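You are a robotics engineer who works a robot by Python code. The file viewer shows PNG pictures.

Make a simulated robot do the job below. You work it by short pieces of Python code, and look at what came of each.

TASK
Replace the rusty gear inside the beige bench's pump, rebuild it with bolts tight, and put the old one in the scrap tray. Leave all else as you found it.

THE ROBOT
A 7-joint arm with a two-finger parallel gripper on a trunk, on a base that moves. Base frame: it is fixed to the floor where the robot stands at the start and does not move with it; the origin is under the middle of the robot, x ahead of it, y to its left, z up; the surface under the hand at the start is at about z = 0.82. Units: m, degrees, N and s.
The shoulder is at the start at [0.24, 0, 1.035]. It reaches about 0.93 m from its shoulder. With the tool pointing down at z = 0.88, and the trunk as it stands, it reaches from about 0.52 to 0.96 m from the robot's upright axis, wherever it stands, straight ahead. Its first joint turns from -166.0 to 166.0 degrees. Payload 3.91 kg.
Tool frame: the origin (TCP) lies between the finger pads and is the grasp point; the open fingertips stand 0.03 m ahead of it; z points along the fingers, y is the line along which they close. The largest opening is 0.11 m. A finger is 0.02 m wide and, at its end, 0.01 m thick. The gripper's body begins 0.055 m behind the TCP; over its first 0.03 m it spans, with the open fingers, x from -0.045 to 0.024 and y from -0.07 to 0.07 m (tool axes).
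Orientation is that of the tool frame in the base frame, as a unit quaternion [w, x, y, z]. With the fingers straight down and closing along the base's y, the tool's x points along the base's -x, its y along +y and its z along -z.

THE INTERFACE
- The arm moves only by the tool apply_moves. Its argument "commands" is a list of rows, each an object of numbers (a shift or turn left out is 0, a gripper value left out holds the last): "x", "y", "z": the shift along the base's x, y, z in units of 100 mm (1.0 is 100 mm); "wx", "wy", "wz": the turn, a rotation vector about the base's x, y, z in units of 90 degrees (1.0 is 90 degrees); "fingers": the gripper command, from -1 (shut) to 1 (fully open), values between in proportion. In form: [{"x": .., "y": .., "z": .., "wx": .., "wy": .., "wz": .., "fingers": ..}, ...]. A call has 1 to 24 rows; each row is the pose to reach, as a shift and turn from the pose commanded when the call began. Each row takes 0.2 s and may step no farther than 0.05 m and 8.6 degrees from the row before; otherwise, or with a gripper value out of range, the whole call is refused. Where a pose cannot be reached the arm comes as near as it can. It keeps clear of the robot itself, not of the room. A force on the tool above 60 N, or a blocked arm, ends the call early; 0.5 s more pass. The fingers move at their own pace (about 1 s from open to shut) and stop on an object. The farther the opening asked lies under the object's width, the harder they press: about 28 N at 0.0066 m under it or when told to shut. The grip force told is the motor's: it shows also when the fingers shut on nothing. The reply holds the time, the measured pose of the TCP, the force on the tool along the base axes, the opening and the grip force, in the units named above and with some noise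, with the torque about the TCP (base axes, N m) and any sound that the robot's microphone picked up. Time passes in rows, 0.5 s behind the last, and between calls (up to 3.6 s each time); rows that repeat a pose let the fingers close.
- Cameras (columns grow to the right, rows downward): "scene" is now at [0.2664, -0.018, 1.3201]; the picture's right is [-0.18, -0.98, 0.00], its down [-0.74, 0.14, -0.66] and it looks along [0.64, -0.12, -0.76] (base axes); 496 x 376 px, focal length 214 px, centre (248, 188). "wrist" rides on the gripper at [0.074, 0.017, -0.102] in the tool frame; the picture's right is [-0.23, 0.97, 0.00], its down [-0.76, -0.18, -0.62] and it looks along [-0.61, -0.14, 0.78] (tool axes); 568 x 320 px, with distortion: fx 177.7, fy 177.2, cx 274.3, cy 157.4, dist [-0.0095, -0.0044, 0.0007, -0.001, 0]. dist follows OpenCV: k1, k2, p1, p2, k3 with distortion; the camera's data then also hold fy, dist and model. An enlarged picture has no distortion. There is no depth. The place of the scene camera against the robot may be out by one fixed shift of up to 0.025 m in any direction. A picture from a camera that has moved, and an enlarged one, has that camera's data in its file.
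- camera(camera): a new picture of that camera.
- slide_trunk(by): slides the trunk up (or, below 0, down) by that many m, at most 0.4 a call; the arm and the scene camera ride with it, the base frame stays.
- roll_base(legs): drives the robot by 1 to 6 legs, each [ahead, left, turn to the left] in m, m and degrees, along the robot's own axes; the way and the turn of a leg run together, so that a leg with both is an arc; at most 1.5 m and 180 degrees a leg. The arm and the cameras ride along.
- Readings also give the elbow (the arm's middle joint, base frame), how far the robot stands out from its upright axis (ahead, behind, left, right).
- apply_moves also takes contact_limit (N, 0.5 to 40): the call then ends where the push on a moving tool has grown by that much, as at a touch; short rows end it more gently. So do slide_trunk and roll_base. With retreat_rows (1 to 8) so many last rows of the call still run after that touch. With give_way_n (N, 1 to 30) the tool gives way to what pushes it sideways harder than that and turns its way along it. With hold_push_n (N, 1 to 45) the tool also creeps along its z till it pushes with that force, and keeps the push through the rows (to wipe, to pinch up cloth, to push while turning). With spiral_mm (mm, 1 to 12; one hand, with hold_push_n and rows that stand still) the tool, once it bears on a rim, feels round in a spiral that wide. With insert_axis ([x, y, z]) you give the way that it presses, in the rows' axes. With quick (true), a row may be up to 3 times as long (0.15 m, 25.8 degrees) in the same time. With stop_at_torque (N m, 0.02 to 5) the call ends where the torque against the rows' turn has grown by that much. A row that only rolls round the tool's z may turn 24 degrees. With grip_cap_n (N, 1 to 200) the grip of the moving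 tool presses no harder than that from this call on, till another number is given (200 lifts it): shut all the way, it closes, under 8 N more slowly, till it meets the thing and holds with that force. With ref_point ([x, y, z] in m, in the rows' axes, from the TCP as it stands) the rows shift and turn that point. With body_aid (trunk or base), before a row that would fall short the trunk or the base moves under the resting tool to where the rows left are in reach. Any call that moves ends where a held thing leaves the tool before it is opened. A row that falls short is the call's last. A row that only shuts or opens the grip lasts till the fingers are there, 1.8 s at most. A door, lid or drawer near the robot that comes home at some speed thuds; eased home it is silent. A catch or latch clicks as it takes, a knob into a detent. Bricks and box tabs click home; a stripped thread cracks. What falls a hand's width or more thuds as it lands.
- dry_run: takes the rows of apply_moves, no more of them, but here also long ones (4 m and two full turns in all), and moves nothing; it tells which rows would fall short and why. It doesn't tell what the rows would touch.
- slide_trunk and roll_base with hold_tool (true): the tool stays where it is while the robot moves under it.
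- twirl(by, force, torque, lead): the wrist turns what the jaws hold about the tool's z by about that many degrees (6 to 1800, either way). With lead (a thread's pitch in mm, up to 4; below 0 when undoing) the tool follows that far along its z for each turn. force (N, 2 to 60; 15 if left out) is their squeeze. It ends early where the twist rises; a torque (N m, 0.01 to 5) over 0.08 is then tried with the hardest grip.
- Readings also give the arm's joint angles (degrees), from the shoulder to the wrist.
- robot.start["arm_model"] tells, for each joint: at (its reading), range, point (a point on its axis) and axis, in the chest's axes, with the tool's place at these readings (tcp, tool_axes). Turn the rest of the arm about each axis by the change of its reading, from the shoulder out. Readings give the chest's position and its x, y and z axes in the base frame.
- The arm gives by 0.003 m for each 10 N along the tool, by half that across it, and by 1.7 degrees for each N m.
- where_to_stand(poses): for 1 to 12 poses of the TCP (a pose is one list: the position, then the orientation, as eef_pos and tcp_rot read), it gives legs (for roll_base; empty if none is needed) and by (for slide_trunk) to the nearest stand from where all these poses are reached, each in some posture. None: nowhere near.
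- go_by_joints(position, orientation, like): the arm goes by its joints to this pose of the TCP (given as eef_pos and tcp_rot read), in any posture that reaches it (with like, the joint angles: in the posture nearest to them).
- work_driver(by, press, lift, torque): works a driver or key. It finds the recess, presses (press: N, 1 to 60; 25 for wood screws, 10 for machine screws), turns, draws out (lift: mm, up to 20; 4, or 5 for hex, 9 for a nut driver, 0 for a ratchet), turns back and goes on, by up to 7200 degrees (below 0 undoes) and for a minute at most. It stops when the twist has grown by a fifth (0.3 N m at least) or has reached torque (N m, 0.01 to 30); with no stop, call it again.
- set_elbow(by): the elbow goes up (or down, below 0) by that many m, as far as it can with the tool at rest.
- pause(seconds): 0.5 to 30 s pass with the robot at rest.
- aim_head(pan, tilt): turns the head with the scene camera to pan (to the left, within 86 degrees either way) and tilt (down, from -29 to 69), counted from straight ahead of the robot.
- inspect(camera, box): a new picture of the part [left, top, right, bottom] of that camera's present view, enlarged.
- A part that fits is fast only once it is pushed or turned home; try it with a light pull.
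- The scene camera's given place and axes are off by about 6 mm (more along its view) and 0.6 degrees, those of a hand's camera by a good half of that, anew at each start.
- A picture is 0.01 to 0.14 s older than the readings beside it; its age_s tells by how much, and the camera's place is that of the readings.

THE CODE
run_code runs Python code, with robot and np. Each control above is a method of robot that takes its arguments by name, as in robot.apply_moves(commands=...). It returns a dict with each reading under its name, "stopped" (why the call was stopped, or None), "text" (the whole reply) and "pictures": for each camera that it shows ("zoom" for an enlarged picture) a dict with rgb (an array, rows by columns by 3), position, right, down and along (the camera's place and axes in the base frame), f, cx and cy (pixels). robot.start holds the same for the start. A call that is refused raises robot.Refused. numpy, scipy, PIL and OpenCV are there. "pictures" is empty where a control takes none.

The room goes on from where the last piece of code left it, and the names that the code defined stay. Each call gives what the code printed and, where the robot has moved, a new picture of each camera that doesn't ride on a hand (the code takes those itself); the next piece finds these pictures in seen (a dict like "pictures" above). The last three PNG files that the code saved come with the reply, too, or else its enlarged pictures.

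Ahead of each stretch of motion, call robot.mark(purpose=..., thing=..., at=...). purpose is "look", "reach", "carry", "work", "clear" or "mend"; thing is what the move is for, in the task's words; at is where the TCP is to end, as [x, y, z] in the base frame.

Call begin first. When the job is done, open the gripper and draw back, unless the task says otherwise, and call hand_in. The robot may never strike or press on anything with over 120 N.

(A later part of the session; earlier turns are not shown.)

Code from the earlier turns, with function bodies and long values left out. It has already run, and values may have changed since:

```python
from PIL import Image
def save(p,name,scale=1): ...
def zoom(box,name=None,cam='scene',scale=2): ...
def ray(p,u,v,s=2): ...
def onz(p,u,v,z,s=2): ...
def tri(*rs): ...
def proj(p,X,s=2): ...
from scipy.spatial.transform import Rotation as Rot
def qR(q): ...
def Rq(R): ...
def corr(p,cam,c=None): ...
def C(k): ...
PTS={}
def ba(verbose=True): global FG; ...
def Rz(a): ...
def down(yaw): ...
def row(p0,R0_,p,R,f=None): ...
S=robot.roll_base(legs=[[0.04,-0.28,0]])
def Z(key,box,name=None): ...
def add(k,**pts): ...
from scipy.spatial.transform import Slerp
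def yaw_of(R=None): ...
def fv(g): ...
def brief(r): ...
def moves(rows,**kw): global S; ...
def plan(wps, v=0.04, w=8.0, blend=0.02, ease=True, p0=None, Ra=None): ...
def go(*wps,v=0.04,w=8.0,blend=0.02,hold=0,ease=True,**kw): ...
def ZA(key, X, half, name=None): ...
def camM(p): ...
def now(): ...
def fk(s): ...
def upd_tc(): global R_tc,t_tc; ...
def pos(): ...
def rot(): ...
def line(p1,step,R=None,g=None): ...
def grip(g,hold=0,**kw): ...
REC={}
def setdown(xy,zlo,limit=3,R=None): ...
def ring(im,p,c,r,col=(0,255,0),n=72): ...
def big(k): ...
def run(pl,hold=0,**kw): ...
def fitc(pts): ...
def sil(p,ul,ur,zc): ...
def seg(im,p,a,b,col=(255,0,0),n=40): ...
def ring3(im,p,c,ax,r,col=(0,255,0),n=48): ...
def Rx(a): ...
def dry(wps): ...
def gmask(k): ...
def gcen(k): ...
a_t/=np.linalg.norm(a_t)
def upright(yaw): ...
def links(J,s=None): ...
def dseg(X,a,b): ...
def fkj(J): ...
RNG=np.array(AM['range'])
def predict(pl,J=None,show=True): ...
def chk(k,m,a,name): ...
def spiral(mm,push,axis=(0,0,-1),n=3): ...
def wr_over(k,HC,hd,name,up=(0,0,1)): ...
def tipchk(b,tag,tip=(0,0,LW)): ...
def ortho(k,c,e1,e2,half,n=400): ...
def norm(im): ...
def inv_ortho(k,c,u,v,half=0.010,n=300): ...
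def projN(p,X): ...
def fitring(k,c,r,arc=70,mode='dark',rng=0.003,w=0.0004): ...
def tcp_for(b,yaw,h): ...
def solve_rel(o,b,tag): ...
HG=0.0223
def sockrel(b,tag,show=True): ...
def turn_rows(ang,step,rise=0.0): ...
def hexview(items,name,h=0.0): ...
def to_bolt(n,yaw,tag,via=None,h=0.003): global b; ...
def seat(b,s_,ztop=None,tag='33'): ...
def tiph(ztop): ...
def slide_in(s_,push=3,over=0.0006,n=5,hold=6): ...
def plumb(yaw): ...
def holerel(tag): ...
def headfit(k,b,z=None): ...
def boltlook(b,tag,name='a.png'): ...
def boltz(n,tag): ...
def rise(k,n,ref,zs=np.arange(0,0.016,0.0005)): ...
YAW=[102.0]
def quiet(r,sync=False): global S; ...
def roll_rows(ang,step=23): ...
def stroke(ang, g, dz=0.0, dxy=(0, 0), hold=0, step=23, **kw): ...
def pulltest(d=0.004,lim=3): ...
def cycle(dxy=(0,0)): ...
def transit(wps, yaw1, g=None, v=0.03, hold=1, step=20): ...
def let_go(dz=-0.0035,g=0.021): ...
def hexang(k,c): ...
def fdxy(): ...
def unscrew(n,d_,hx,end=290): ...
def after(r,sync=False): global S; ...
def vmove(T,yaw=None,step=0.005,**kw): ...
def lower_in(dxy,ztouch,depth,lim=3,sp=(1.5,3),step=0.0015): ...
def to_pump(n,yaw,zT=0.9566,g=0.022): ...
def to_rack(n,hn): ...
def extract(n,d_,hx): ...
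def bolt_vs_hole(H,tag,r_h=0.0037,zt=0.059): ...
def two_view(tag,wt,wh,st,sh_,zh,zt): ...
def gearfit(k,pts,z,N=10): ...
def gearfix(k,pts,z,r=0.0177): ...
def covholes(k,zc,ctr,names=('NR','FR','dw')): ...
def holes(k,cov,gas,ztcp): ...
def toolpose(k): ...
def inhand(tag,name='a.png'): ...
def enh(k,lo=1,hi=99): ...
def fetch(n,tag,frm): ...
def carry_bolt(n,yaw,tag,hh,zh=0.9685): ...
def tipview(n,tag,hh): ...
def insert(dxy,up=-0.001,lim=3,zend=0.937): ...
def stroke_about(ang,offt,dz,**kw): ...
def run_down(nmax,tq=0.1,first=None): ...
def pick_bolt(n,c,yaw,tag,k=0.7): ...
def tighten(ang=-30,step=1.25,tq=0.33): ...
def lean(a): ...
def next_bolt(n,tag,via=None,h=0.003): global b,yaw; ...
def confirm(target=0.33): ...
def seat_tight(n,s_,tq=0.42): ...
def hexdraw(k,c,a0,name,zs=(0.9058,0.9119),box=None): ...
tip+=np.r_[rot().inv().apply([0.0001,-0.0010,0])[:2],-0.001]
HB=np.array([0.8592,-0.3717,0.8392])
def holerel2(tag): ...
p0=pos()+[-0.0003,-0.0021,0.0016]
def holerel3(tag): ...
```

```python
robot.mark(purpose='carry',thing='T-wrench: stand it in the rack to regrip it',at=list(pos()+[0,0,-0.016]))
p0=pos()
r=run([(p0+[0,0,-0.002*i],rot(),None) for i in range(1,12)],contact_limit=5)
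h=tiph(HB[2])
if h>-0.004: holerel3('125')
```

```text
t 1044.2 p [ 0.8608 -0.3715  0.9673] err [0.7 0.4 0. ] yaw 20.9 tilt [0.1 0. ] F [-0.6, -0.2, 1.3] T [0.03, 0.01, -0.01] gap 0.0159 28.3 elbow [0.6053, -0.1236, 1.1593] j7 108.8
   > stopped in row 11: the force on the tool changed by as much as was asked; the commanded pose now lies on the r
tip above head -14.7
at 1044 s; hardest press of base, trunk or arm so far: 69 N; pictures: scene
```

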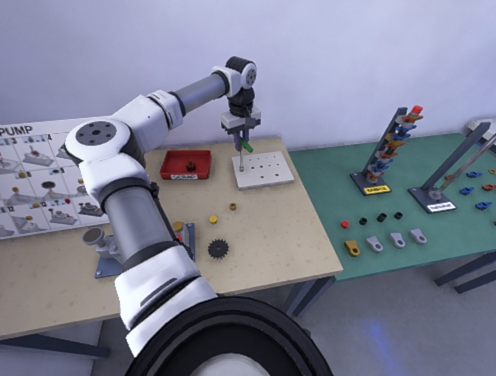

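```python
pf,Rf,Tg,Rg=REC['wr_from']
M0=np.array([0.6213,-0.3163,0.8283]); H0=np.array([0.617,-0.4598,0.828])
m_t=Rg.inv().apply(M0-Tg); h_t=Rg.inv().apply(H0-Tg); print('in tool',m_t,h_t,a_t)
ps_,Rs_=REC['wr_side']; print('earlier mouth',ps_+Rs_.apply(m_t),'handle',ps_+Rs_.apply(h_t))
Rp=upright(21); Ts=np.array([HB[0],HB[1],0.8243])-Rp.apply(m_t); print('Ts',Ts,'handle',Ts+Rp.apply(h_t))
hdir=Rp.apply([0,0,1])*[1,1,0]; hdir/=np.linalg.norm(hdir)
p0=pos()
wps=[(p0+[0,0,0.052],),(p0-0.05*hdir+[0,0,0.058],Slerp([0,1],Rot.concatenate([rot(),Rp]))(0.3)),(Ts-0.05*hdir+[0,0,0.035],Rp),(Ts-0.028*hdir,),(Ts,)]
plA=plan(wps,v=0.03,blend=0.015); JA=predict(plA); print(len(plA))
hd=np.array([np.cos(np.radians(21)),np.sin(np.radians(21)),0]); Hc=np.array([HB[0],HB[1],0.9685])
def handpts(p,R,g=0.04):
    L=[[x,s*(g/2+y),z] for x in(-0.01,0.01) for s in(-1,1) for y in(0,0.012) for z in(0.03,0.015,0,-0.02,-0.04)]+[[x,y,z] for x in(-0.045,-0.01,0.024) for y in(-0.07,-0.035,0,0.035,0.07) for z in(-0.055,-0.085)]+[[0.074+dx,0.017+dy,-0.102+dz] for dx in(-0.02,0.02) for dy in(-0.02,0.02) for dz in(-0.02,0.02)]
    return p+R.apply(np.array(L))
J=np.array(S['joint angles'])
for p,R,_ in plA:
    X=handpts(p,R); dh=min(dseg(x,Hc-0.056*hd,Hc+0.056*hd)[0] for x in X)-0.008; ds=min(dseg(x,Hc,HB)[0] for x in X)-0.005
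    J=predict([(p,R)],J,show=False); q=fkj(J)[2]
    dsh=min(dseg(x,q[i],q[i+1])[0] for x in np.linspace([0.735,-0.037,0.82],[0.8685,-0.037,1.084],12) for i in (3,4,5))
    print(p.round(3),'handle %.3f shaft %.3f lowest %.3f sheet %.3f elbow'%(dh,ds,X[:,2].min(),dsh),q[3].round(3),J.round(0))
```

```text
in tool [-0.048   0.      0.0625] [ 0.0697 -0.     -0.0196] [-0.8215  0.      0.5702]
earlier mouth [ 0.8599 -0.3738  0.8244] handle [ 0.8601 -0.3733  0.968 ]
Ts [ 0.8506 -0.3493  0.8994] handle [ 0.8591 -0.3714  0.9679]
pred J [-59.  69.  89.  97.  75.  48.  45.] min shaft 0.047 sheet 0.118 elbow z 1.008
19
[ 0.86  -0.372  0.983] handle 0.011 shaft 0.017 lowest 0.953 sheet 0.243 elbow [ 0.604 -0.118  1.18 ] [-31.  97.  90.  82.  83.  91. 109.]
[ 0.86  -0.371  1.011] handle 0.015 shaft 0.020 lowest 0.981 sheet 0.252 elbow [ 0.602 -0.119  1.194] [-31.  99.  89.  81.  81.  93. 110.]
[ 0.857 -0.363  1.02 ] handle 0.017 shaft 0.022 lowest 0.988 sheet 0.248 elbow [ 0.597 -0.108  1.193] [-33.  99.  87.  81.  79.  93. 107.]
[ 0.852 -0.352  1.022] handle 0.016 shaft 0.022 lowest 0.988 sheet 0.237 elbow [ 0.589 -0.091  1.186] [-36.  97.  85.  82.  76.  92. 102.]
[ 0.848 -0.34   1.023] handle 0.020 shaft 0.026 lowest 0.988 sheet 0.226 elbow [ 0.58  -0.075  1.178] [-39.  96.  84.  83.  74.  91.  98.]
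[ 0.844 -0.33   1.023] handle 0.022 shaft 0.028 lowest 0.986 sheet 0.214 elbow [ 0.57  -0.059  1.169] [-42.  94.  83.  84.  72.  89.  93.]
[ 0.842 -0.324  1.017] handle 0.022 shaft 0.027 lowest 0.981 sheet 0.201 elbow [ 0.561 -0.046  1.157] [-45.  92.  82.  85.  70.  87.  89.]
[ 0.84  -0.321  1.009] handle 0.019 shaft 0.022 lowest 0.972 sheet 0.188 elbow [ 0.552 -0.035  1.143] [-47.  90.  82.  86.  69.  84.  84.]
[ 0.839 -0.319  0.999] handle 0.014 shaft 0.019 lowest 0.962 sheet 0.175 elbow [ 0.543 -0.025  1.128] [-49.  88.  82.  87.  68.  81.  79.]
[ 0.838 -0.316  0.99 ] handle 0.012 shaft 0.019 lowest 0.953 sheet 0.163 elbow [ 0.532 -0.015  1.112] [-51.  85.  82.  89.  68.  77.  75.]
[ 0.837 -0.314  0.98 ] handle 0.013 shaft 0.022 lowest 0.945 sheet 0.153 elbow [ 0.52  -0.006  1.096] [-54.  83.  82.  91.  68.  74.  70.]
[ 0.836 -0.312  0.97 ] handle 0.019 shaft 0.027 lowest 0.936 sheet 0.145 elbow [0.507 0.002 1.08 ] [-56.  80.  83.  93.  68.  70.  65.]
[ 0.835 -0.309  0.961] handle 0.027 shaft 0.031 lowest 0.929 sheet 0.138 elbow [0.494 0.009 1.064] [-59.  78.  83.  95.  68.  66.  60.]
[ 0.834 -0.307  0.951] handle 0.036 shaft 0.035 lowest 0.921 sheet 0.134 elbow [0.479 0.015 1.048] [-61.  75.  84.  97.  69.  61.  56.]
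[ 0.834 -0.305  0.942] handle 0.045 shaft 0.039 lowest 0.914 sheet 0.131 elbow [0.465 0.02  1.033] [-64.  73.  86.  99.  70.  57.  50.]
[ 0.834 -0.307  0.928] handle 0.055 shaft 0.039 lowest 0.903 sheet 0.130 elbow [0.456 0.02  1.02 ] [-65.  71.  87. 100.  72.  53.  47.]
[ 0.84  -0.321  0.905] handle 0.066 shaft 0.026 lowest 0.879 sheet 0.131 elbow [0.463 0.011 1.009] [-63.  69.  89.  98.  73.  51.  47.]
[ 0.847 -0.34   0.899] handle 0.059 shaft 0.015 lowest 0.874 sheet 0.139 elbow [0.476 0.002 1.008] [-61.  69.  89.  97.  74.  49.  46.]
[ 0.851 -0.349  0.899] handle 0.050 shaft 0.016 lowest 0.874 sheet 0.143 elbow [ 0.483 -0.002  1.009] [-59.  69.  89.  97.  75.  48.  45.]
at 1044 s; hardest press of base, trunk or arm so far: 69 N; pictures: none, as the robot has not moved
```

```python
def sideplan(yw,p0=None):
    Rp=upright(yw); Ts=np.array([HB[0],HB[1],0.8243])-Rp.apply(m_t); hdir=Rp.apply([0,0,1])*[1,1,0]; hdir/=np.linalg.norm(hdir); p0=pos() if p0 is None else p0; R0=down(yw)
    wps=[(p0+[0,0,0.052],),(p0-0.05*hdir+[0,0,0.058],Slerp([0,1],Rot.concatenate([R0,Rp]))(0.3)),(Ts-0.05*hdir+[0,0,0.035],Rp),(Ts-0.028*hdir,),(Ts,)]
    plA=plan(wps,v=0.03,blend=0.015,p0=p0,Ra=R0)
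    sl=Slerp([0,1],Rot.concatenate([Rp,Rg]))
    wps=[(Ts+[0,0,0.045],),([0.76,-0.385,0.965],sl(0.4)),(Tg+[0.01,0,0.075],sl(0.93)),(Tg+[0,0,0.04],Rg),(Tg+[0,0,0.008],)]
    plB=plan(wps,v=0.03,blend=0.02,p0=Ts,Ra=Rp)
    return Rp,Ts,hdir,plA,plB
for yw in (50,65,80,95):
    Rp,Ts,hdir,plA,plB=sideplan(yw); print(yw,len(plA),len(plB))
    J=predict([(pos(),down(a)) for a in np.linspace(21,yw,6)],show=False); J=predict(plA,J); J=predict(plB,J)
```

```text
50 19 17
pred J [-64.  65.  93. 115. 125.  43. -14.] min shaft 0.057 sheet 0.199 elbow z 0.984
pred J [-21.  97. 112. 119.  91. 103.  -6.] min shaft 0.063 sheet 0.203 elbow z 0.993
65 19 18
pred J [-62.  64.  95. 120. 148.  53. -41.] min shaft 0.069 sheet 0.224 elbow z 0.973
pred J [-22.  95. 110. 119.  93. 105.  -6.] min shaft 0.070 sheet 0.225 elbow z 0.983
80 19 19
pred J [-55.  70.  99. 122. 161.  66. -67.] min shaft 0.078 sheet 0.225 elbow z 1.008
pred J [-22.  95. 111. 119.  92. 104.  -6.] min shaft 0.083 sheet 0.228 elbow z 1.018
95 19 20
pred J [-44.  82. 104. 120. 161.  79. -92.] min shaft 0.117 sheet 0.226 elbow z 1.075
pred J [-20.  98. 113. 119.  90. 101.  -6.] min shaft 0.126 sheet 0.230 elbow z 1.084
at 1044 s; hardest press of base, trunk or arm so far: 69 N; pictures: none, as the robot has not moved
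```

```python
def raise_elbow(J,by):
    J=np.array(J,float); p,R,ps,axs=fkj(J); z0=ps[3][2]
    for it in range(400):
        q,Q,ps,axs=fkj(J); A=np.r_[np.cross(axs,q-ps).T,axs.T]; n=np.linalg.svd(A)[2][-1]
        dz=sum(np.cross(axs[i],ps[3]-ps[i])[2]*n[i] for i in range(3))
        if ps[3][2]>=z0+by or abs(dz)<0.01: break
        e=np.r_[p-q,(R*Q.inv()).as_rotvec()]; Jn=J+np.degrees(n*np.sign(dz)*0.01+np.linalg.pinv(A)@e)
        if (Jn<RNG[:,0]).any() or (Jn>RNG[:,1]).any(): print('limit'); break
        J=Jn
    return J
print(RNG.T)
for by in (0.08,0.12,0.16):
    J0=raise_elbow(S['joint angles'],by); print('by',by,J0.round(0),fkj(J0)[2][3].round(3))
    for yw in (21,60):
        Rp,Ts,hdir,plA,plB=sideplan(yw); print(' yaw',yw)
        J=predict([(pos(),down(a)) for a in np.linspace(21,yw,6)],J0,show=False); J=predict(plA,J); J=predict(plB,J); print('  elbow end',fkj(J)[2][3].round(3))
```

```text
[[-164.  -66. -147.    2. -164. -115. -172.]
 [ 164.  124.  147.  147.  164.  115.  172.]]
by 0.08 [-29. 113. 108.  82.  64.  77. 113.] [ 0.591 -0.141  1.266]
 yaw 21
pred J [-55.  92. 110.  97.  38.  29.  66.] min shaft 0.127 sheet 0.118 elbow z 1.137
pred J [-10. 115. 127. 119.  79.  82.  -4.] min shaft 0.145 sheet 0.138 elbow z 1.149
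  elbow end [ 0.615 -0.241  1.27 ]
 yaw 60
pred J [-59.  84. 106. 118. 147.  37. -57.] min shaft 0.107 sheet 0.217 elbow z 1.091
pred J [-12. 113. 125. 119.  80.  84.  -5.] min shaft 0.121 sheet 0.222 elbow z 1.104
  elbow end [ 0.618 -0.232  1.26 ]
by 0.12 [-25. 121. 120.  82.  52.  69. 118.] [ 0.582 -0.168  1.306]
 yaw 21
pred J [-52. 100. 117.  97.  15.  25.  82.] min shaft 0.151 sheet 0.120 elbow z 1.182
pred J [-10. 115. 127. 119.  79.  82.  -4.] min shaft 0.171 sheet 0.142 elbow z 1.194
  elbow end [ 0.615 -0.241  1.27 ]
 yaw 60
pred J [-59.  84. 106. 118. 147.  37. -57.] min shaft 0.107 sheet 0.217 elbow z 1.091
pred J [-12. 113. 125. 119.  80.  84.  -5.] min shaft 0.121 sheet 0.222 elbow z 1.105
  elbow end [ 0.618 -0.232  1.261]
limit
by 0.16 [-22. 124. 126.  82.  47.  66. 121.] [ 0.578 -0.183  1.321]
 yaw 21
pred J [-51. 101. 119.  97.  11.  25.  86.] min shaft 0.155 sheet 0.120 elbow z 1.189
pred J [-10. 115. 127. 119.  79.  82.  -4.] min shaft 0.175 sheet 0.142 elbow z 1.201
  elbow end [ 0.615 -0.241  1.271]
 yaw 60
pred J [-59.  84. 106. 118. 147.  37. -57.] min shaft 0.107 sheet 0.217 elbow z 1.091
pred J [-12. 113. 125. 119.  80.  84.  -5.] min shaft 0.121 sheet 0.222 elbow z 1.105
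  elbow end [ 0.618 -0.232  1.261]
at 1044 s; hardest press of base, trunk or arm so far: 69 N; pictures: none, as the robot has not moved
```

```python
robot.mark(purpose='reach',thing='T-wrench shank: side grip to lay it down',at=list(sideplan(21)[1]))
grip(0.04)
r=robot.set_elbow(by=0.11); after(r); print(r['joint angles'])
Rp,Ts,hdir,plA,plB=sideplan(21)
J=predict(plA); J=predict(plB,J)
ZA('w126',np.array([0.8592,-0.3717,0.93]),110,'a.png')
```

```text
t 1045.0 p [ 0.8609 -0.3715  0.9673] err [0.8 0.4 0. ] yaw 20.9 tilt [0.1 0. ] F [-0.4, -0.7, -0.9] T [0.02, 0.0, -0.01] gap 0.0398 0.1 elbow [0.6053, -0.1236, 1.1593] j7 108.8
   > mean force: [0.14, 0.0, 0.07]
t 1046.7 p [ 0.8611 -0.3726  0.9668] err [ 1.  -0.7 -0.5] yaw 20.9 tilt [0.1 0.1] F [-0.5, -0.2, -0.8] T [-0.01, 0.01, 0.04] gap 0.0398 0.1 elbow [0.5865, -0.155, 1.265] j7 115.6
[-26.7, 117.3, 115.0, 81.6, 57.8, 72.4, 115.6]
pred J [-54.  97. 114.  97.  25.  26.  75.] min shaft 0.142 sheet 0.119 elbow z 1.164
pred J [-10. 115. 127. 119.  79.  82.  -4.] min shaft 0.161 sheet 0.141 elbow z 1.176
at 1047 s; hardest press of base, trunk or arm so far: 69 N; pictures: scene, a.png
```

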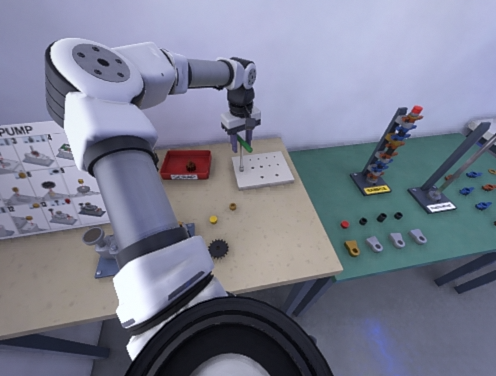

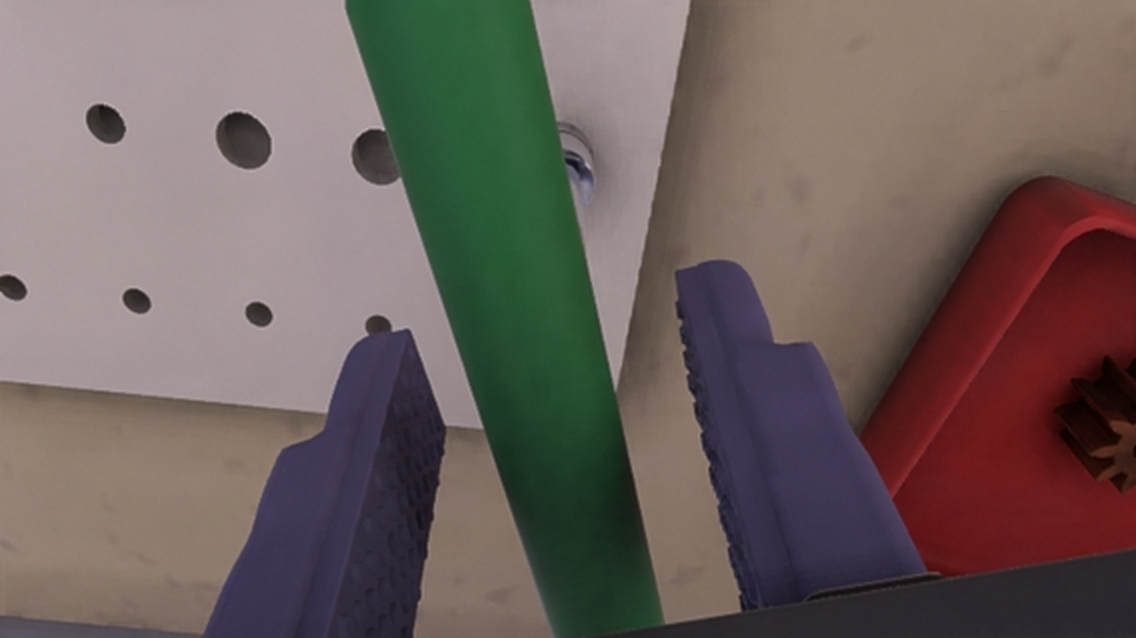

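```python
p0=pos()
wps=[(p0+[0,0,0.054],),(p0-0.052*hdir+[0,0,0.06],Slerp([0,1],Rot.concatenate([rot(),Rp]))(0.3)),(Ts-0.052*hdir+[0,0,0.035],Rp,0.03),(Ts-0.035*hdir,),(Ts-0.012*hdir,)]
pl=plan(wps,v=0.03,blend=0.015); predict(pl); r=run(pl,hold=1)
ZA('w127',np.array([0.8592,-0.3717,0.875]),80,'a.png'); ZA('s127',np.array([0.8592,-0.3717,0.90]),40,'b.png')
p,R=now(); im=big('w127')
for z in (0.8463,0.86,0.88,0.90,0.92): ring(im,C('w127'),np.array([HB[0],HB[1],z]),0.0083 if z<0.85 else 0.005,n=24)
Image.fromarray(im).save('a.png')
```

```text
pred J [-55.  97. 114.  97.  25.  27.  76.] min shaft 0.141 sheet 0.118 elbow z 1.164
t 1050.8 p [ 0.8449 -0.339   0.899 ] err [-1.4 -0.9 -0.4] yaw 111.8 tilt [ 17.2 -43.9] F [-0.1, -0.5, -0.7] T [0.01, 0.01, 0.0] gap 0.0298 0.0 elbow [0.4935, 0.0195, 1.1001] j7 56.3
at 1051 s; hardest press of base, trunk or arm so far: 69 N; pictures: scene, b.png, a.png
```

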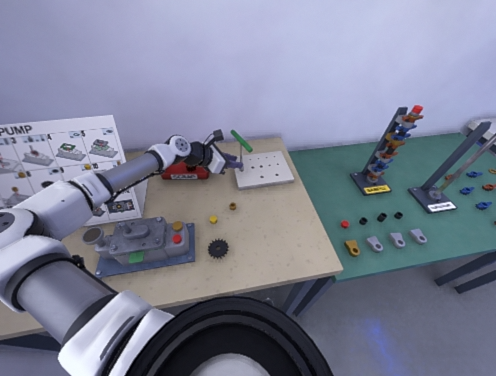

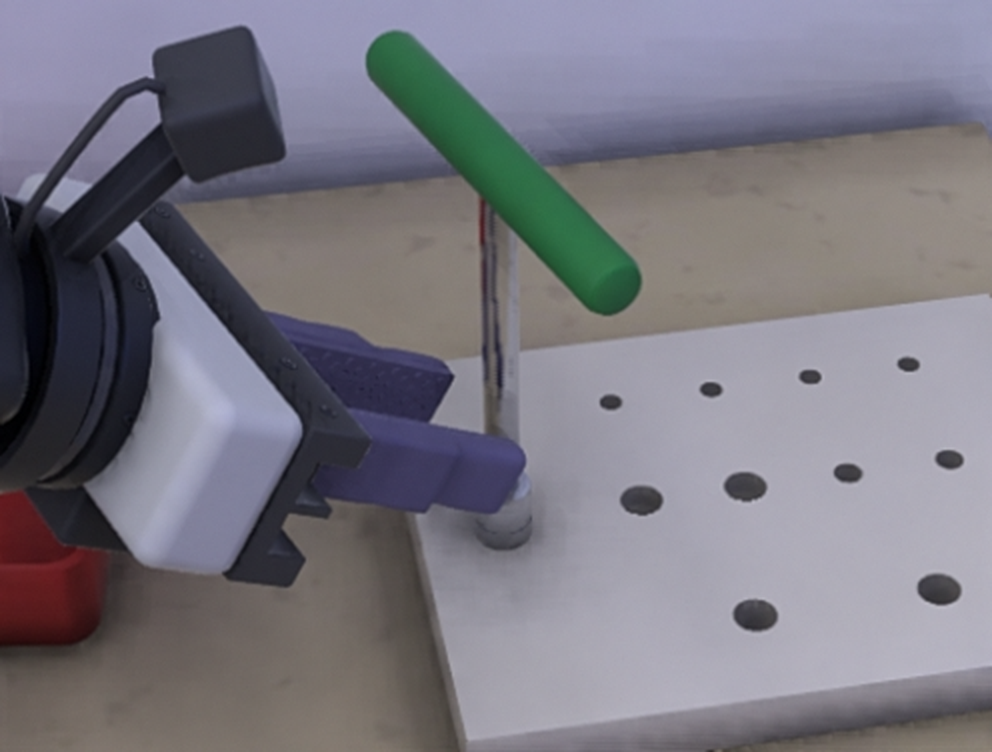

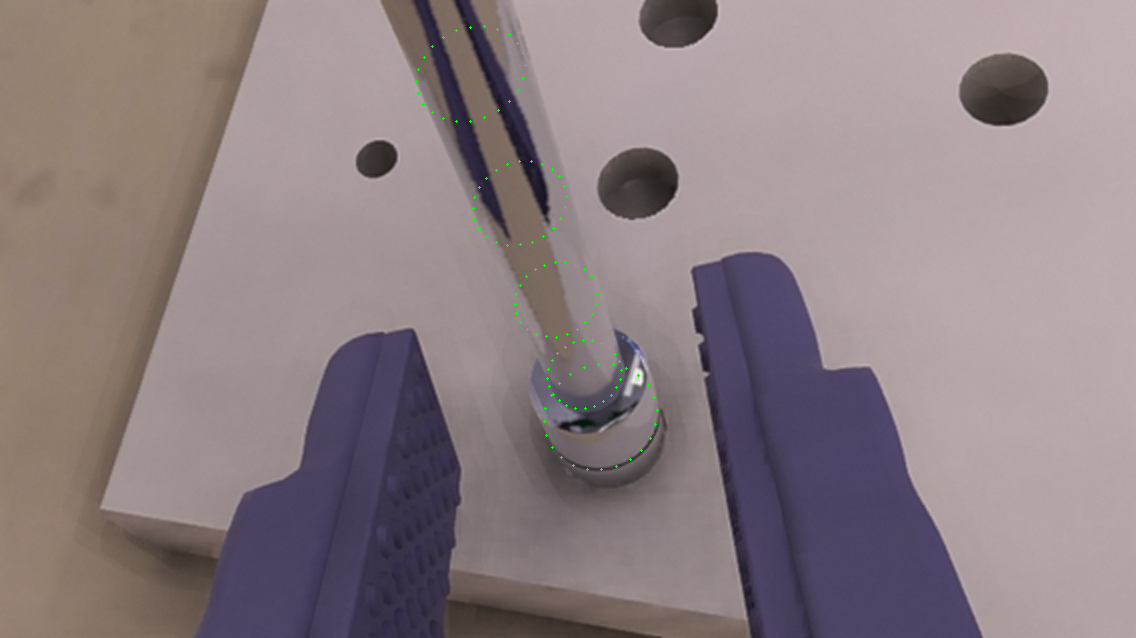

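```python
e=now()[0]-pos()
r=run(line(Ts-0.5*e,0.007)); grip(0.0)
ZA('w128',np.array([0.8592,-0.3717,0.875]),80,'a.png')
p,R=now(); gv,s1=fitring('w128',np.array([HB[0],HB[1],0.8463]),0.0083,65); print(gv,s1,'mouth in tool',R.inv().apply(gv-[0,0,HG]-p),m_t)
predict([(pos(),rot())])
sl=Slerp([0,1],Rot.concatenate([Rp,Rg]))
wps=[(pos()+[0,0,0.045],),([0.76,-0.385,0.965],sl(0.4)),(Tg+[0.01,0,0.075],sl(0.93)),(Tg+[0,0,0.04],Rg),(Tg+[0,0,0.008],)]
plB=plan(wps,v=0.03,blend=0.02); J=np.array(S['joint angles'])
for p_,R_,_ in plB:
    J=predict([(p_,R_)],J,show=False); q=fkj(J)[2]; ds=min(dseg(PTS['shaft'],q[i],q[i+1])[0] for i in (2,3,4))
    W=[p_+R_.apply(v) for v in (m_t,h_t+[0,0.06,0],h_t-[0,0.06,0])]
    print(p_.round(3),'shaft %.3f'%ds,'elbow',q[3].round(3),'mouth',W[0].round(3),'low hand %.3f'%handpts(p_,R_,0.01)[:,2].min(),J.round(0))
```

```text
t 1051.6 p [ 0.8516 -0.3503  0.9001] err [ 0.3 -1.4  0.5] yaw 111.8 tilt [ 17.2 -43.9] F [-0.7, 0.3, -1.3] T [-0.02, 0.01, 0.0] gap 0.0298 0.1 elbow [0.5011, 0.0115, 1.0946] j7 55.4
t 1052.8 p [ 0.8514 -0.3502  0.9001] err [ 0.1 -1.4  0.5] yaw 111.8 tilt [ 17.2 -43.9] F [-0.1, -0.9, -0.4] T [-0.02, 0.03, -0.03] gap 0.0093 27.7 elbow [0.5016, 0.0132, 1.0986] j7 55.4
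   > mean force: [-0.12, -0.21, 0.11]
[ 0.8604 -0.3715  0.8463] 0.0033024007704129054 mouth in tool [-0.0495 -0.0008  0.0623] [-0.048   0.      0.0625]
pred J [-57.  87. 105.  97.  49.  33.  58.] min shaft 0.114 sheet 0.132 elbow z 1.108
[ 0.851 -0.349  0.916] shaft 0.127 elbow [0.503 0.011 1.118] mouth [ 0.86  -0.371  0.841] low hand 0.891 [-57.  88. 104.  98.  48.  33.  57.]
[ 0.846 -0.351  0.941] shaft 0.148 elbow [0.501 0.013 1.137] mouth [ 0.855 -0.373  0.866] low hand 0.916 [-58.  91. 103. 100.  48.  33.  55.]
[ 0.831 -0.357  0.949] shaft 0.192 elbow [0.508 0.003 1.188] mouth [ 0.837 -0.369  0.871] low hand 0.921 [-56. 100. 105. 103.  50.  33.  49.]
[ 0.812 -0.365  0.953] shaft 0.232 elbow [ 0.513 -0.015  1.236] mouth [ 0.816 -0.366  0.875] low hand 0.923 [-54. 108. 108. 107.  52.  33.  43.]
[ 0.792 -0.372  0.958] shaft 0.270 elbow [ 0.517 -0.039  1.279] mouth [ 0.795 -0.364  0.88 ] low hand 0.926 [-50. 115. 110. 110.  54.  34.  37.]
[ 0.773 -0.38   0.962] shaft 0.305 elbow [ 0.519 -0.068  1.314] mouth [ 0.774 -0.361  0.885] low hand 0.929 [-47. 122. 112. 112.  55.  37.  32.]
[ 0.752 -0.385  0.962] shaft 0.326 elbow [ 0.523 -0.083  1.327] mouth [ 0.753 -0.356  0.889] low hand 0.929 [-44. 124. 111. 114.  61.  43.  25.]
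[ 0.731 -0.386  0.957] shaft 0.337 elbow [ 0.53  -0.094  1.327] mouth [ 0.731 -0.348  0.888] low hand 0.924 [-42. 124. 110. 117.  67.  50.  18.]
[ 0.71  -0.387  0.951] shaft 0.347 elbow [ 0.54  -0.108  1.327] mouth [ 0.709 -0.34   0.887] low hand 0.919 [-39. 124. 110. 118.  71.  57.  14.]
[ 0.689 -0.389  0.944] shaft 0.356 elbow [ 0.551 -0.126  1.327] mouth [ 0.688 -0.333  0.888] low hand 0.912 [-35. 124. 111. 120.  73.  64.  10.]
[ 0.668 -0.39   0.938] shaft 0.365 elbow [ 0.562 -0.15   1.327] mouth [ 0.668 -0.327  0.89 ] low hand 0.906 [-30. 124. 112. 121.  74.  70.   6.]
[ 0.647 -0.391  0.932] shaft 0.369 elbow [ 0.574 -0.177  1.325] mouth [ 0.647 -0.322  0.893] low hand 0.900 [-24. 124. 115. 122.  74.  76.   3.]
[ 0.629 -0.391  0.921] shaft 0.370 elbow [ 0.587 -0.207  1.318] mouth [ 0.63  -0.319  0.89 ] low hand 0.890 [-18. 123. 119. 122.  73.  80.   1.]
[ 0.62  -0.391  0.894] shaft 0.363 elbow [ 0.603 -0.232  1.295] mouth [ 0.623 -0.316  0.87 ] low hand 0.863 [-13. 119. 124. 121.  75.  83.  -2.]
[ 0.619 -0.391  0.87 ] shaft 0.354 elbow [ 0.611 -0.239  1.278] mouth [ 0.621 -0.316  0.847] low hand 0.840 [-11. 116. 126. 120.  78.  82.  -4.]
[ 0.619 -0.391  0.86 ] shaft 0.350 elbow [ 0.615 -0.241  1.271] mouth [ 0.621 -0.316  0.836] low hand 0.830 [-10. 115. 127. 119.  79.  82.  -4.]
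at 1053 s; hardest press of base, trunk or arm so far: 69 N; pictures: scene, a.png
```

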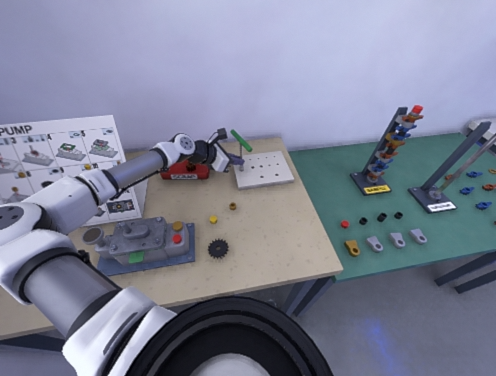

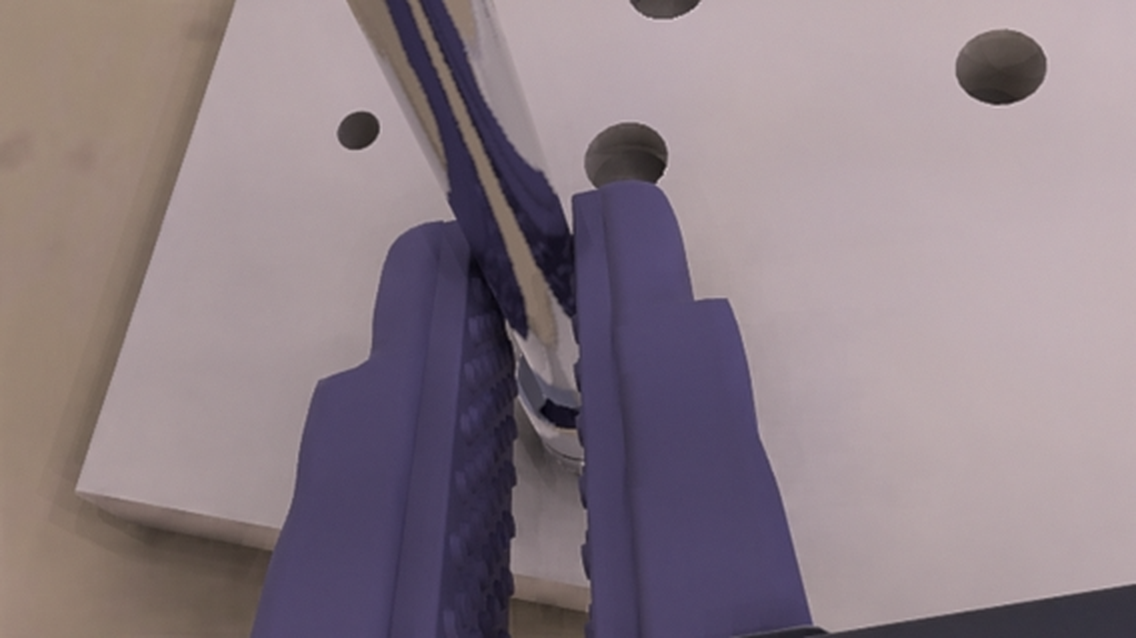

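```python
robot.mark(purpose='carry',thing='T-wrench: back to its place on the bench',at=list(Tg))
r=run(line(pos()+[0,0,0.021],0.0035),contact_limit=8)
assert not r['stopped']
wps=[(pos()+[0,0,0.03],),([0.76,-0.385,0.965],sl(0.4)),(Tg+[0.01,0,0.075],sl(0.93)),(Tg+[0,0,0.04],Rg),(Tg+[0,0,0.009],)]
plB=plan(wps,v=0.028,w=7,blend=0.02); predict(plB); r=run(plB,hold=1)
ZA('w129',np.array([0.62,-0.36,0.835]),130,'a.png'); ZA('s129',np.array([0.62,-0.39,0.84]),55,'b.png')
```

```text
t 1054.4 p [ 0.8515 -0.3501  0.9203] err [ 0.2 -1.2 -0.2] yaw 112.0 tilt [ 17.3 -43.8] F [-0.5, 0.0, -1.8] T [0.05, 0.0, 0.0] gap 0.0093 28.0 elbow [0.5034, 0.0139, 1.1113] j7 53.9
pred J [-10. 115. 127. 119.  79.  82.  -4.] min shaft 0.142 sheet 0.140 elbow z 1.130
t 1058.5 p [ 0.6185 -0.3918  0.8595] err [-0.6 -0.3 -1.5] yaw 89.1 tilt [ 1.3 32.9] F [-0.1, 0.0, -1.6] T [0.09, 0.0, -0.02] gap 0.0093 28.0 elbow [0.6188, -0.1919, 1.2019] j7 -5.7
at 1058 s; hardest press of base, trunk or arm so far: 69 N; pictures: scene, a.png, b.png
```

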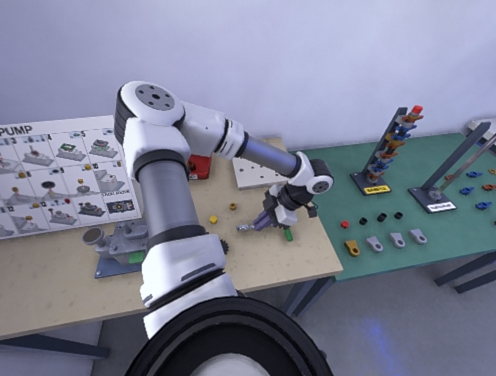

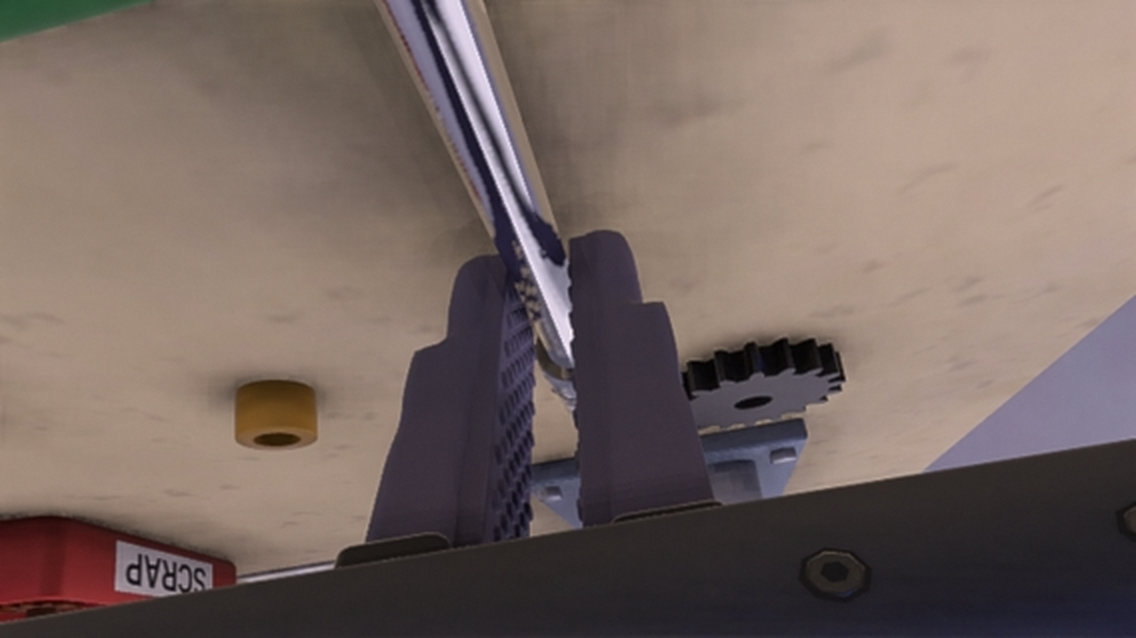

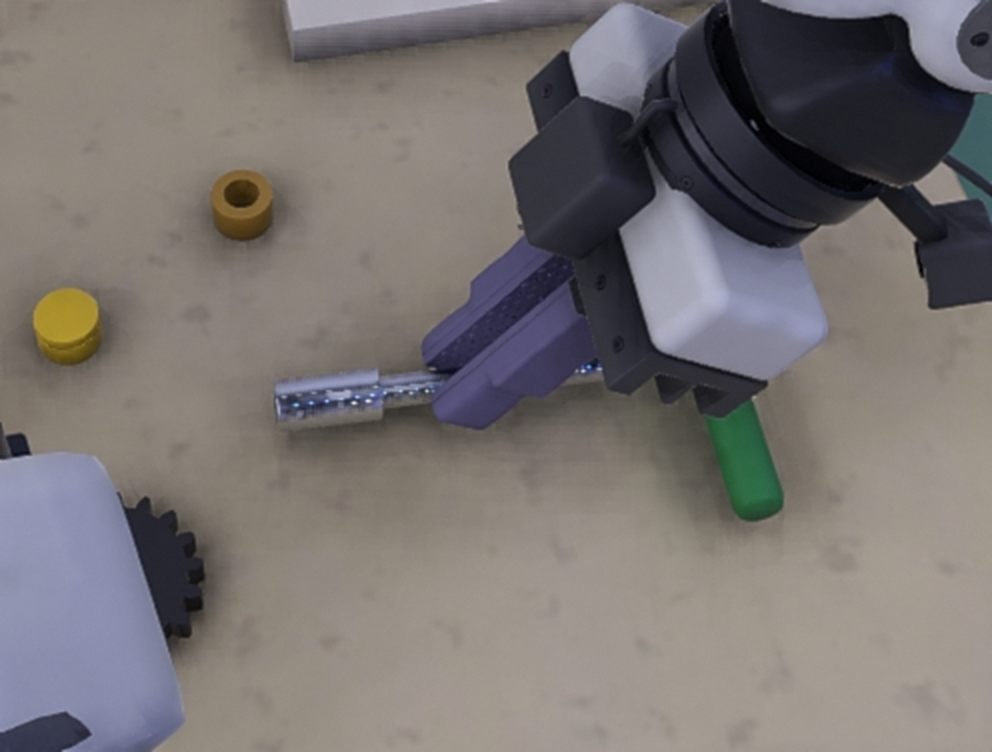

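```python
r=run(line([Tg[0],Tg[1],0.848],0.0015),contact_limit=4)
print(now()[0])
if now()[0][2]<0.8545:
    robot.mark(purpose='clear',thing='T-wrench',at=list(Tg+[0,0,0.05]))
    grip(0.03)
ZA('s130',np.array([0.66,-0.33,0.83]),45,'b.png')
```

```text
t 1060.8 p [ 0.6188 -0.3915  0.8519] err [-0.2 -0.1 -0. ] yaw 89.1 tilt [ 1.4 32.9] F [0.1, -1.3, 0.7] T [0.0, -0.07, -0.04] gap 0.0093 28.1 elbow [0.6237, -0.194, 1.1956] j7 -6.1
   > stopped in row 9: the force on the tool changed by as much as was asked; the commanded pose now lies on the ro
[ 0.6188 -0.3915  0.8519]
t 1061.5 p [ 0.6188 -0.3915  0.8519] err [-0.2 -0.1 -0. ] yaw 89.1 tilt [ 1.4 32.9] F [-0.3, -0.2, 0.2] T [-0.03, 0.01, 0.01] gap 0.0308 0.1 elbow [0.6237, -0.194, 1.1956] j7 -6.1
   > mean force: [0.22, 0.03, 0.48]
at 1062 s; hardest press of base, trunk or arm so far: 69 N; pictures: scene, b.png
```

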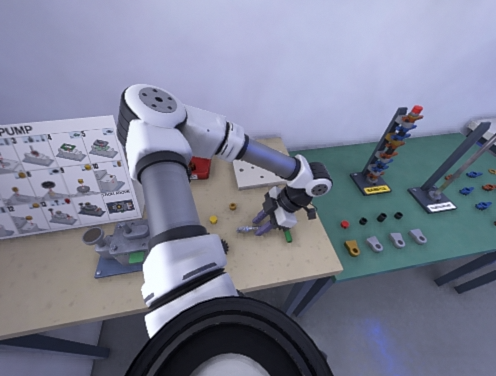

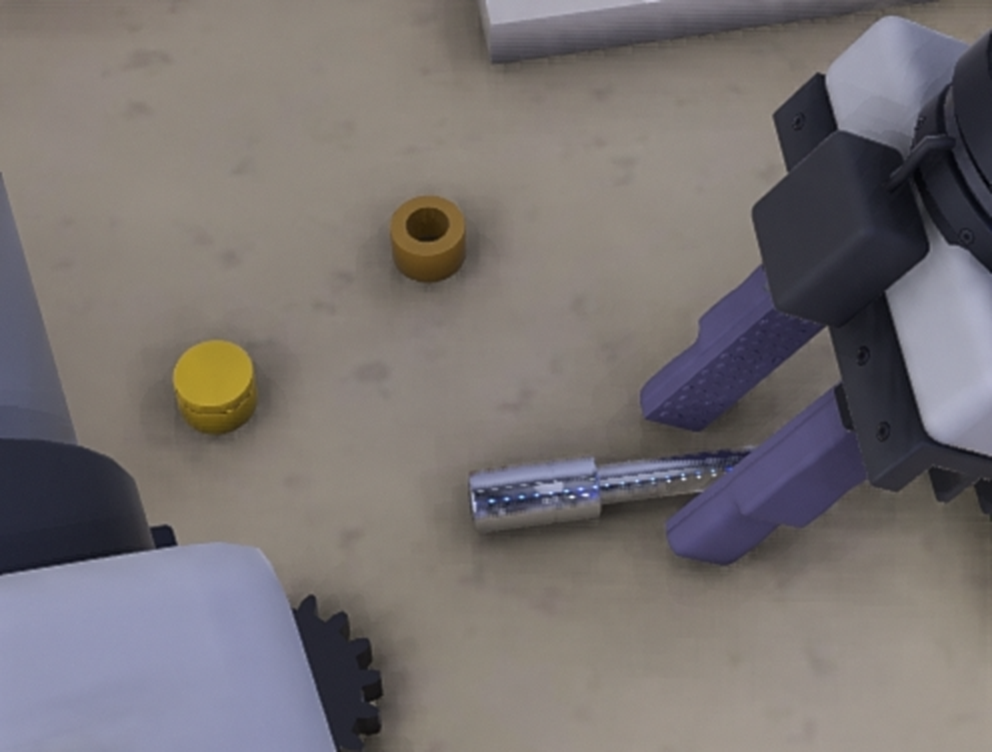

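```python
print('mouth now',onz(C('s130'),474,501,0.8283),M0)
sp=onz(C('s130'),428,223,0.834); cp=onz(C('s130'),214,373,0.835); print(sp,cp,REC['spc_at'],REC['spc_from'])
T=np.array([sp[0],sp[1],0.8526])
robot.mark(purpose='reach',thing='spacer',at=list(T))
pl=plan([(pos()+[0,-0.005,0.04],),(T+[-0.02,-0.015,0.06],down(90),0.04),(T+[0,0,0.04],),(T+[0,0,0.018],)],v=0.03,blend=0.015); predict(pl); run(pl,hold=1); YAW[0]=90
ZA('w131',np.array([sp[0],sp[1],0.834]),50); c,s1=fitring('w131',np.array([sp[0],sp[1],0.834]),0.0063,180,mode='hole',rng=0.004,w=0.0003); print(c,s1)
im=big('w131'); ring(im,C('w131'),c,0.0063,n=24); ring(im,C('w131'),c,0.011,n=24); ring(im,C('w131'),c-[0,0,0.014],0.011,(255,0,0),n=24); Image.fromarray(im).save('a.png')
```

```text
mouth now [ 0.6223 -0.3186  0.8283] [ 0.6213 -0.3163  0.8283]
[ 0.7117 -0.3188  0.834 ] [ 0.6705 -0.2539  0.835 ] [ 0.7108 -0.321   0.8526] [ 0.6106 -0.0563  0.9562]
pred J [-50.  99. 106. 117.  88.  72.  25.] min shaft 0.200 sheet 0.238 elbow z 1.186
t 1063.7 p [ 0.7124 -0.3197  0.8696] err [ 0.7 -0.9 -1. ] yaw 90.5 tilt [0.1 0.2] F [0.1, 0.8, 0.2] T [-0.03, 0.01, 0.01] gap 0.0405 0.1 elbow [0.5285, -0.02, 1.1681] j7 24.7
[ 0.7118 -0.319   0.834 ] 0.2482330022595097
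at 1064 s; hardest press of base, trunk or arm so far: 69 N; pictures: scene, a.png
```

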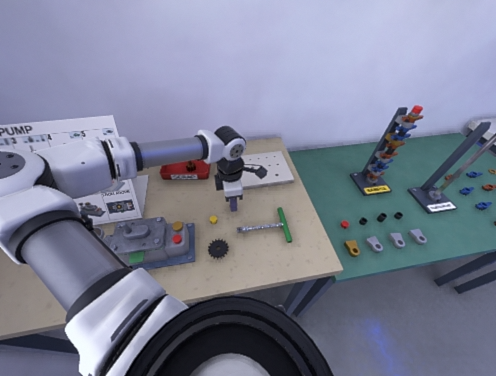

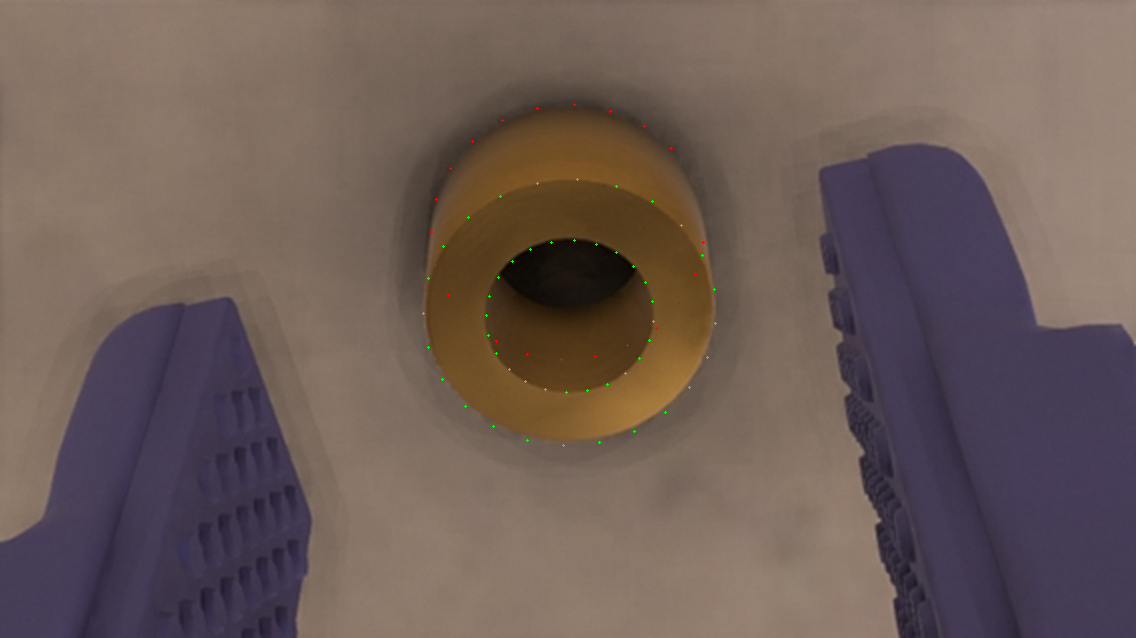

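```python
def grab(c,z,g_expect,yaw=90):
    e=now()[0]-pos(); T=np.array([c[0],c[1],z])-down(yaw).apply([0,-0.0005,0])-0.6*e
    vmove(T,yaw,step=0.008); grip(0.0); assert abs(S['finger_gap']-g_expect)<0.003
    return now()[0]
pg=grab(c,0.8530,0.0211)
def bore_in_hand(tag,dz,r=0.0064,mode='hole',half=45):
    k='w'+tag; p,R=now(); ZA(k,p+R.apply([0,0,dz+0.008]),half); c,s1=fitring(k,p+R.apply([0,0,dz]),r,180,mode=mode,rng=0.003,w=0.0003); h=R.inv().apply(c-p); print('in tool',(h*1e3).round(1),'%.2f'%s1); return h
hs=bore_in_hand('132',pg[2]-0.834)
SH=np.array([0.6111,-0.0556,0.957]); zb=pg[2]-0.820
T=SH+[0,0,zb+0.005]-down(90).apply([hs[0],hs[1],0])
robot.mark(purpose='carry',thing='spacer: onto the shaft',at=[T[0],T[1],0.923+zb])
pl=plan([(pos()+[0,0,0.06],),([0.65,-0.17,1.01],),(T+[0,-0.005,0.03],),(T,)],v=0.04,blend=0.025); predict(pl); run(pl,hold=1)
def shaftview(tag,h,zb,r=0.011):
    p,R=now(); bot=p+R.apply([h[0],h[1],zb]); ZA('w'+tag,bot,40); ZA('s'+tag,SH+[0,0,0.003],14 if r<0.02 else 24)
    for k,nm in(('w'+tag,'a.png'),('s'+tag,'b.png')):
        im=enh(k); ring(im,C(k),bot,r,(0,255,255),32); ring(im,C(k),SH-[0,0,0.001],0.006,(255,0,0),24); ring(im,C(k),np.array([SH[0],SH[1],0.923]),0.0064,(0,255,0),24); Image.fromarray(im).save(nm)
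    print('model rel',((bot-SH)*1e3).round(1)); return bot
bot=shaftview('133',hs,zb)
```

```text
t 1064.7 p [ 0.7122 -0.319   0.8538] err [ 1.3 -0.5  0.2] yaw 90.5 tilt [0.1 0.2] F [-0.2, -0.4, -0.2] T [0.01, 0.04, -0.02] gap 0.0405 0.0 elbow [0.5328, -0.0207, 1.1602] j7 24.2
t 1065.7 p [ 0.7122 -0.3191  0.8538] err [ 1.3 -0.6  0.2] yaw 90.5 tilt [0.1 0.2] F [-0.2, 0.4, 0.4] T [0.01, 0.02, 0.02] gap 0.0209 28.3 elbow [0.5328, -0.0207, 1.1602] j7 24.2
   > mean force: [-0.08, 0.19, 0.3]
in tool [-1.  -0.7 19.8] 0.23
pred J [-97. 105.  87. 124.  76.  84.  63.] min shaft 0.200 sheet 0.238 elbow z 1.184
t 1068.5 p [ 0.6092 -0.0587  0.9966] err [-1.3 -2.1  0.8] yaw 90.4 tilt [0.1 0.1] F [-0.1, 0.2, -0.3] T [0.0, -0.01, -0.01] gap 0.0209 28.3 elbow [0.2726, 0.0759, 1.2006] j7 62.5
model rel [-1.2 -2.   5.8]
at 1069 s; hardest press of base, trunk or arm so far: 69 N; pictures: scene, a.png, b.png
```

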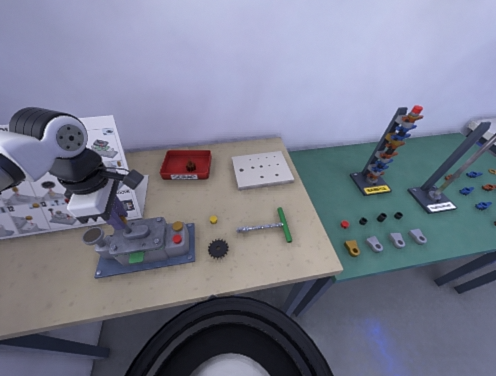

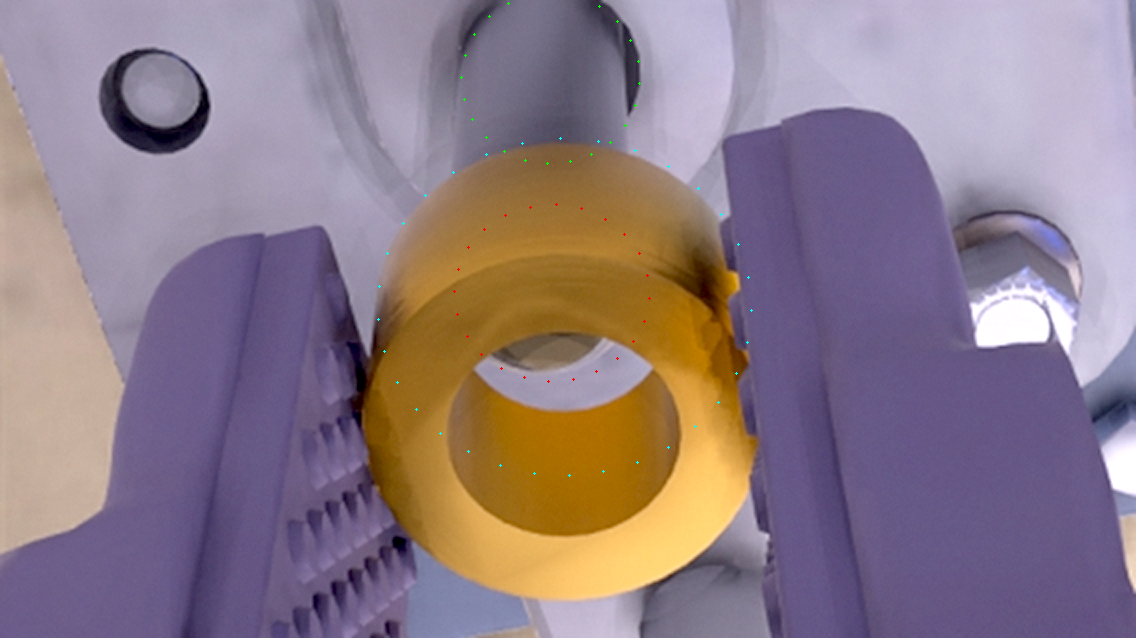

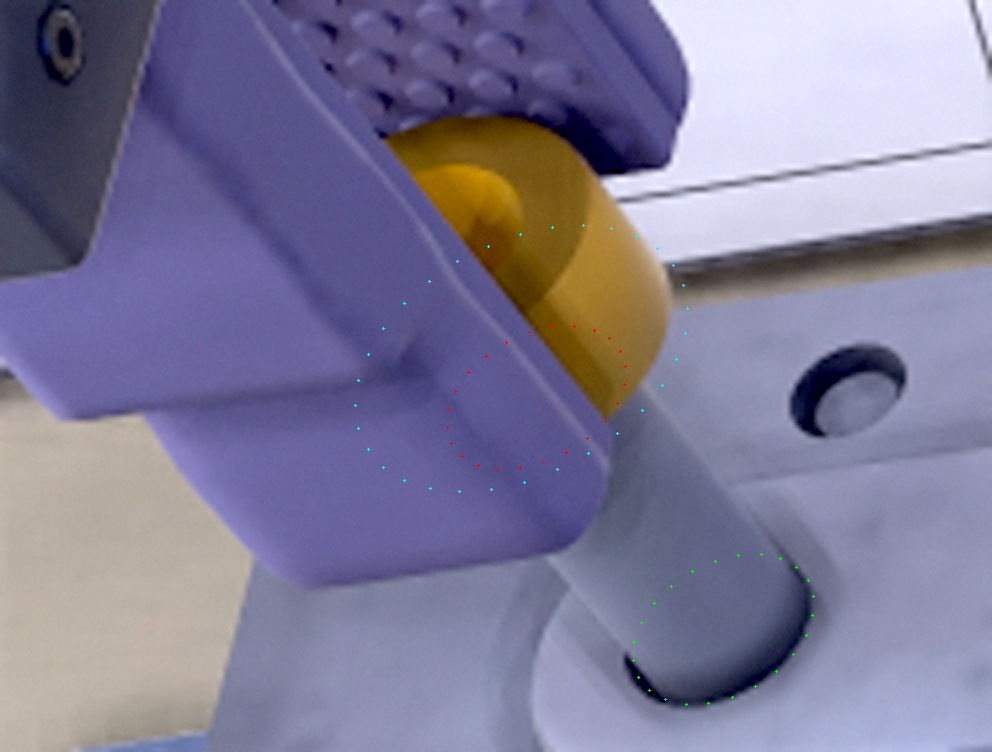

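```python
p0=pos()+[0.0011,0.0007,-0.002]
pl=[(p0,rot(),None)]+[(p0+[0,0,-0.0015*i],rot(),None) for i in range(1,7)]+[(p0+[0,0,-0.009-0.004*i],rot(),None) for i in range(1,7)]+[(p0+[0,0,-0.033-0.0015*i],rot(),None) for i in range(1,7)]
r=run(pl,contact_limit=5); print('spacer bottom z %.4f'%(now()[0][2]-zb))
ZA('w134',np.array([SH[0],SH[1],0.935]),45,'a.png'); ZA('s134',np.array([SH[0],SH[1],0.935]),16,'b.png')
```

```text
t 1072.9 p [ 0.6114 -0.0568  0.9545] err [-0.1 -0.9 -0. ] yaw 90.5 tilt [0.1 0.1] F [-0.5, 0.7, 0.7] T [0.01, 0.0, 0.0] gap 0.0209 27.7 elbow [0.2764, 0.0825, 1.189] j7 61.7
   > stopped in row 19: the force on the tool changed by as much as was asked; the commanded pose now lies on the r
spacer bottom z 0.9207
at 1073 s; hardest press of base, trunk or arm so far: 69 N; pictures: scene, a.png, b.png
```

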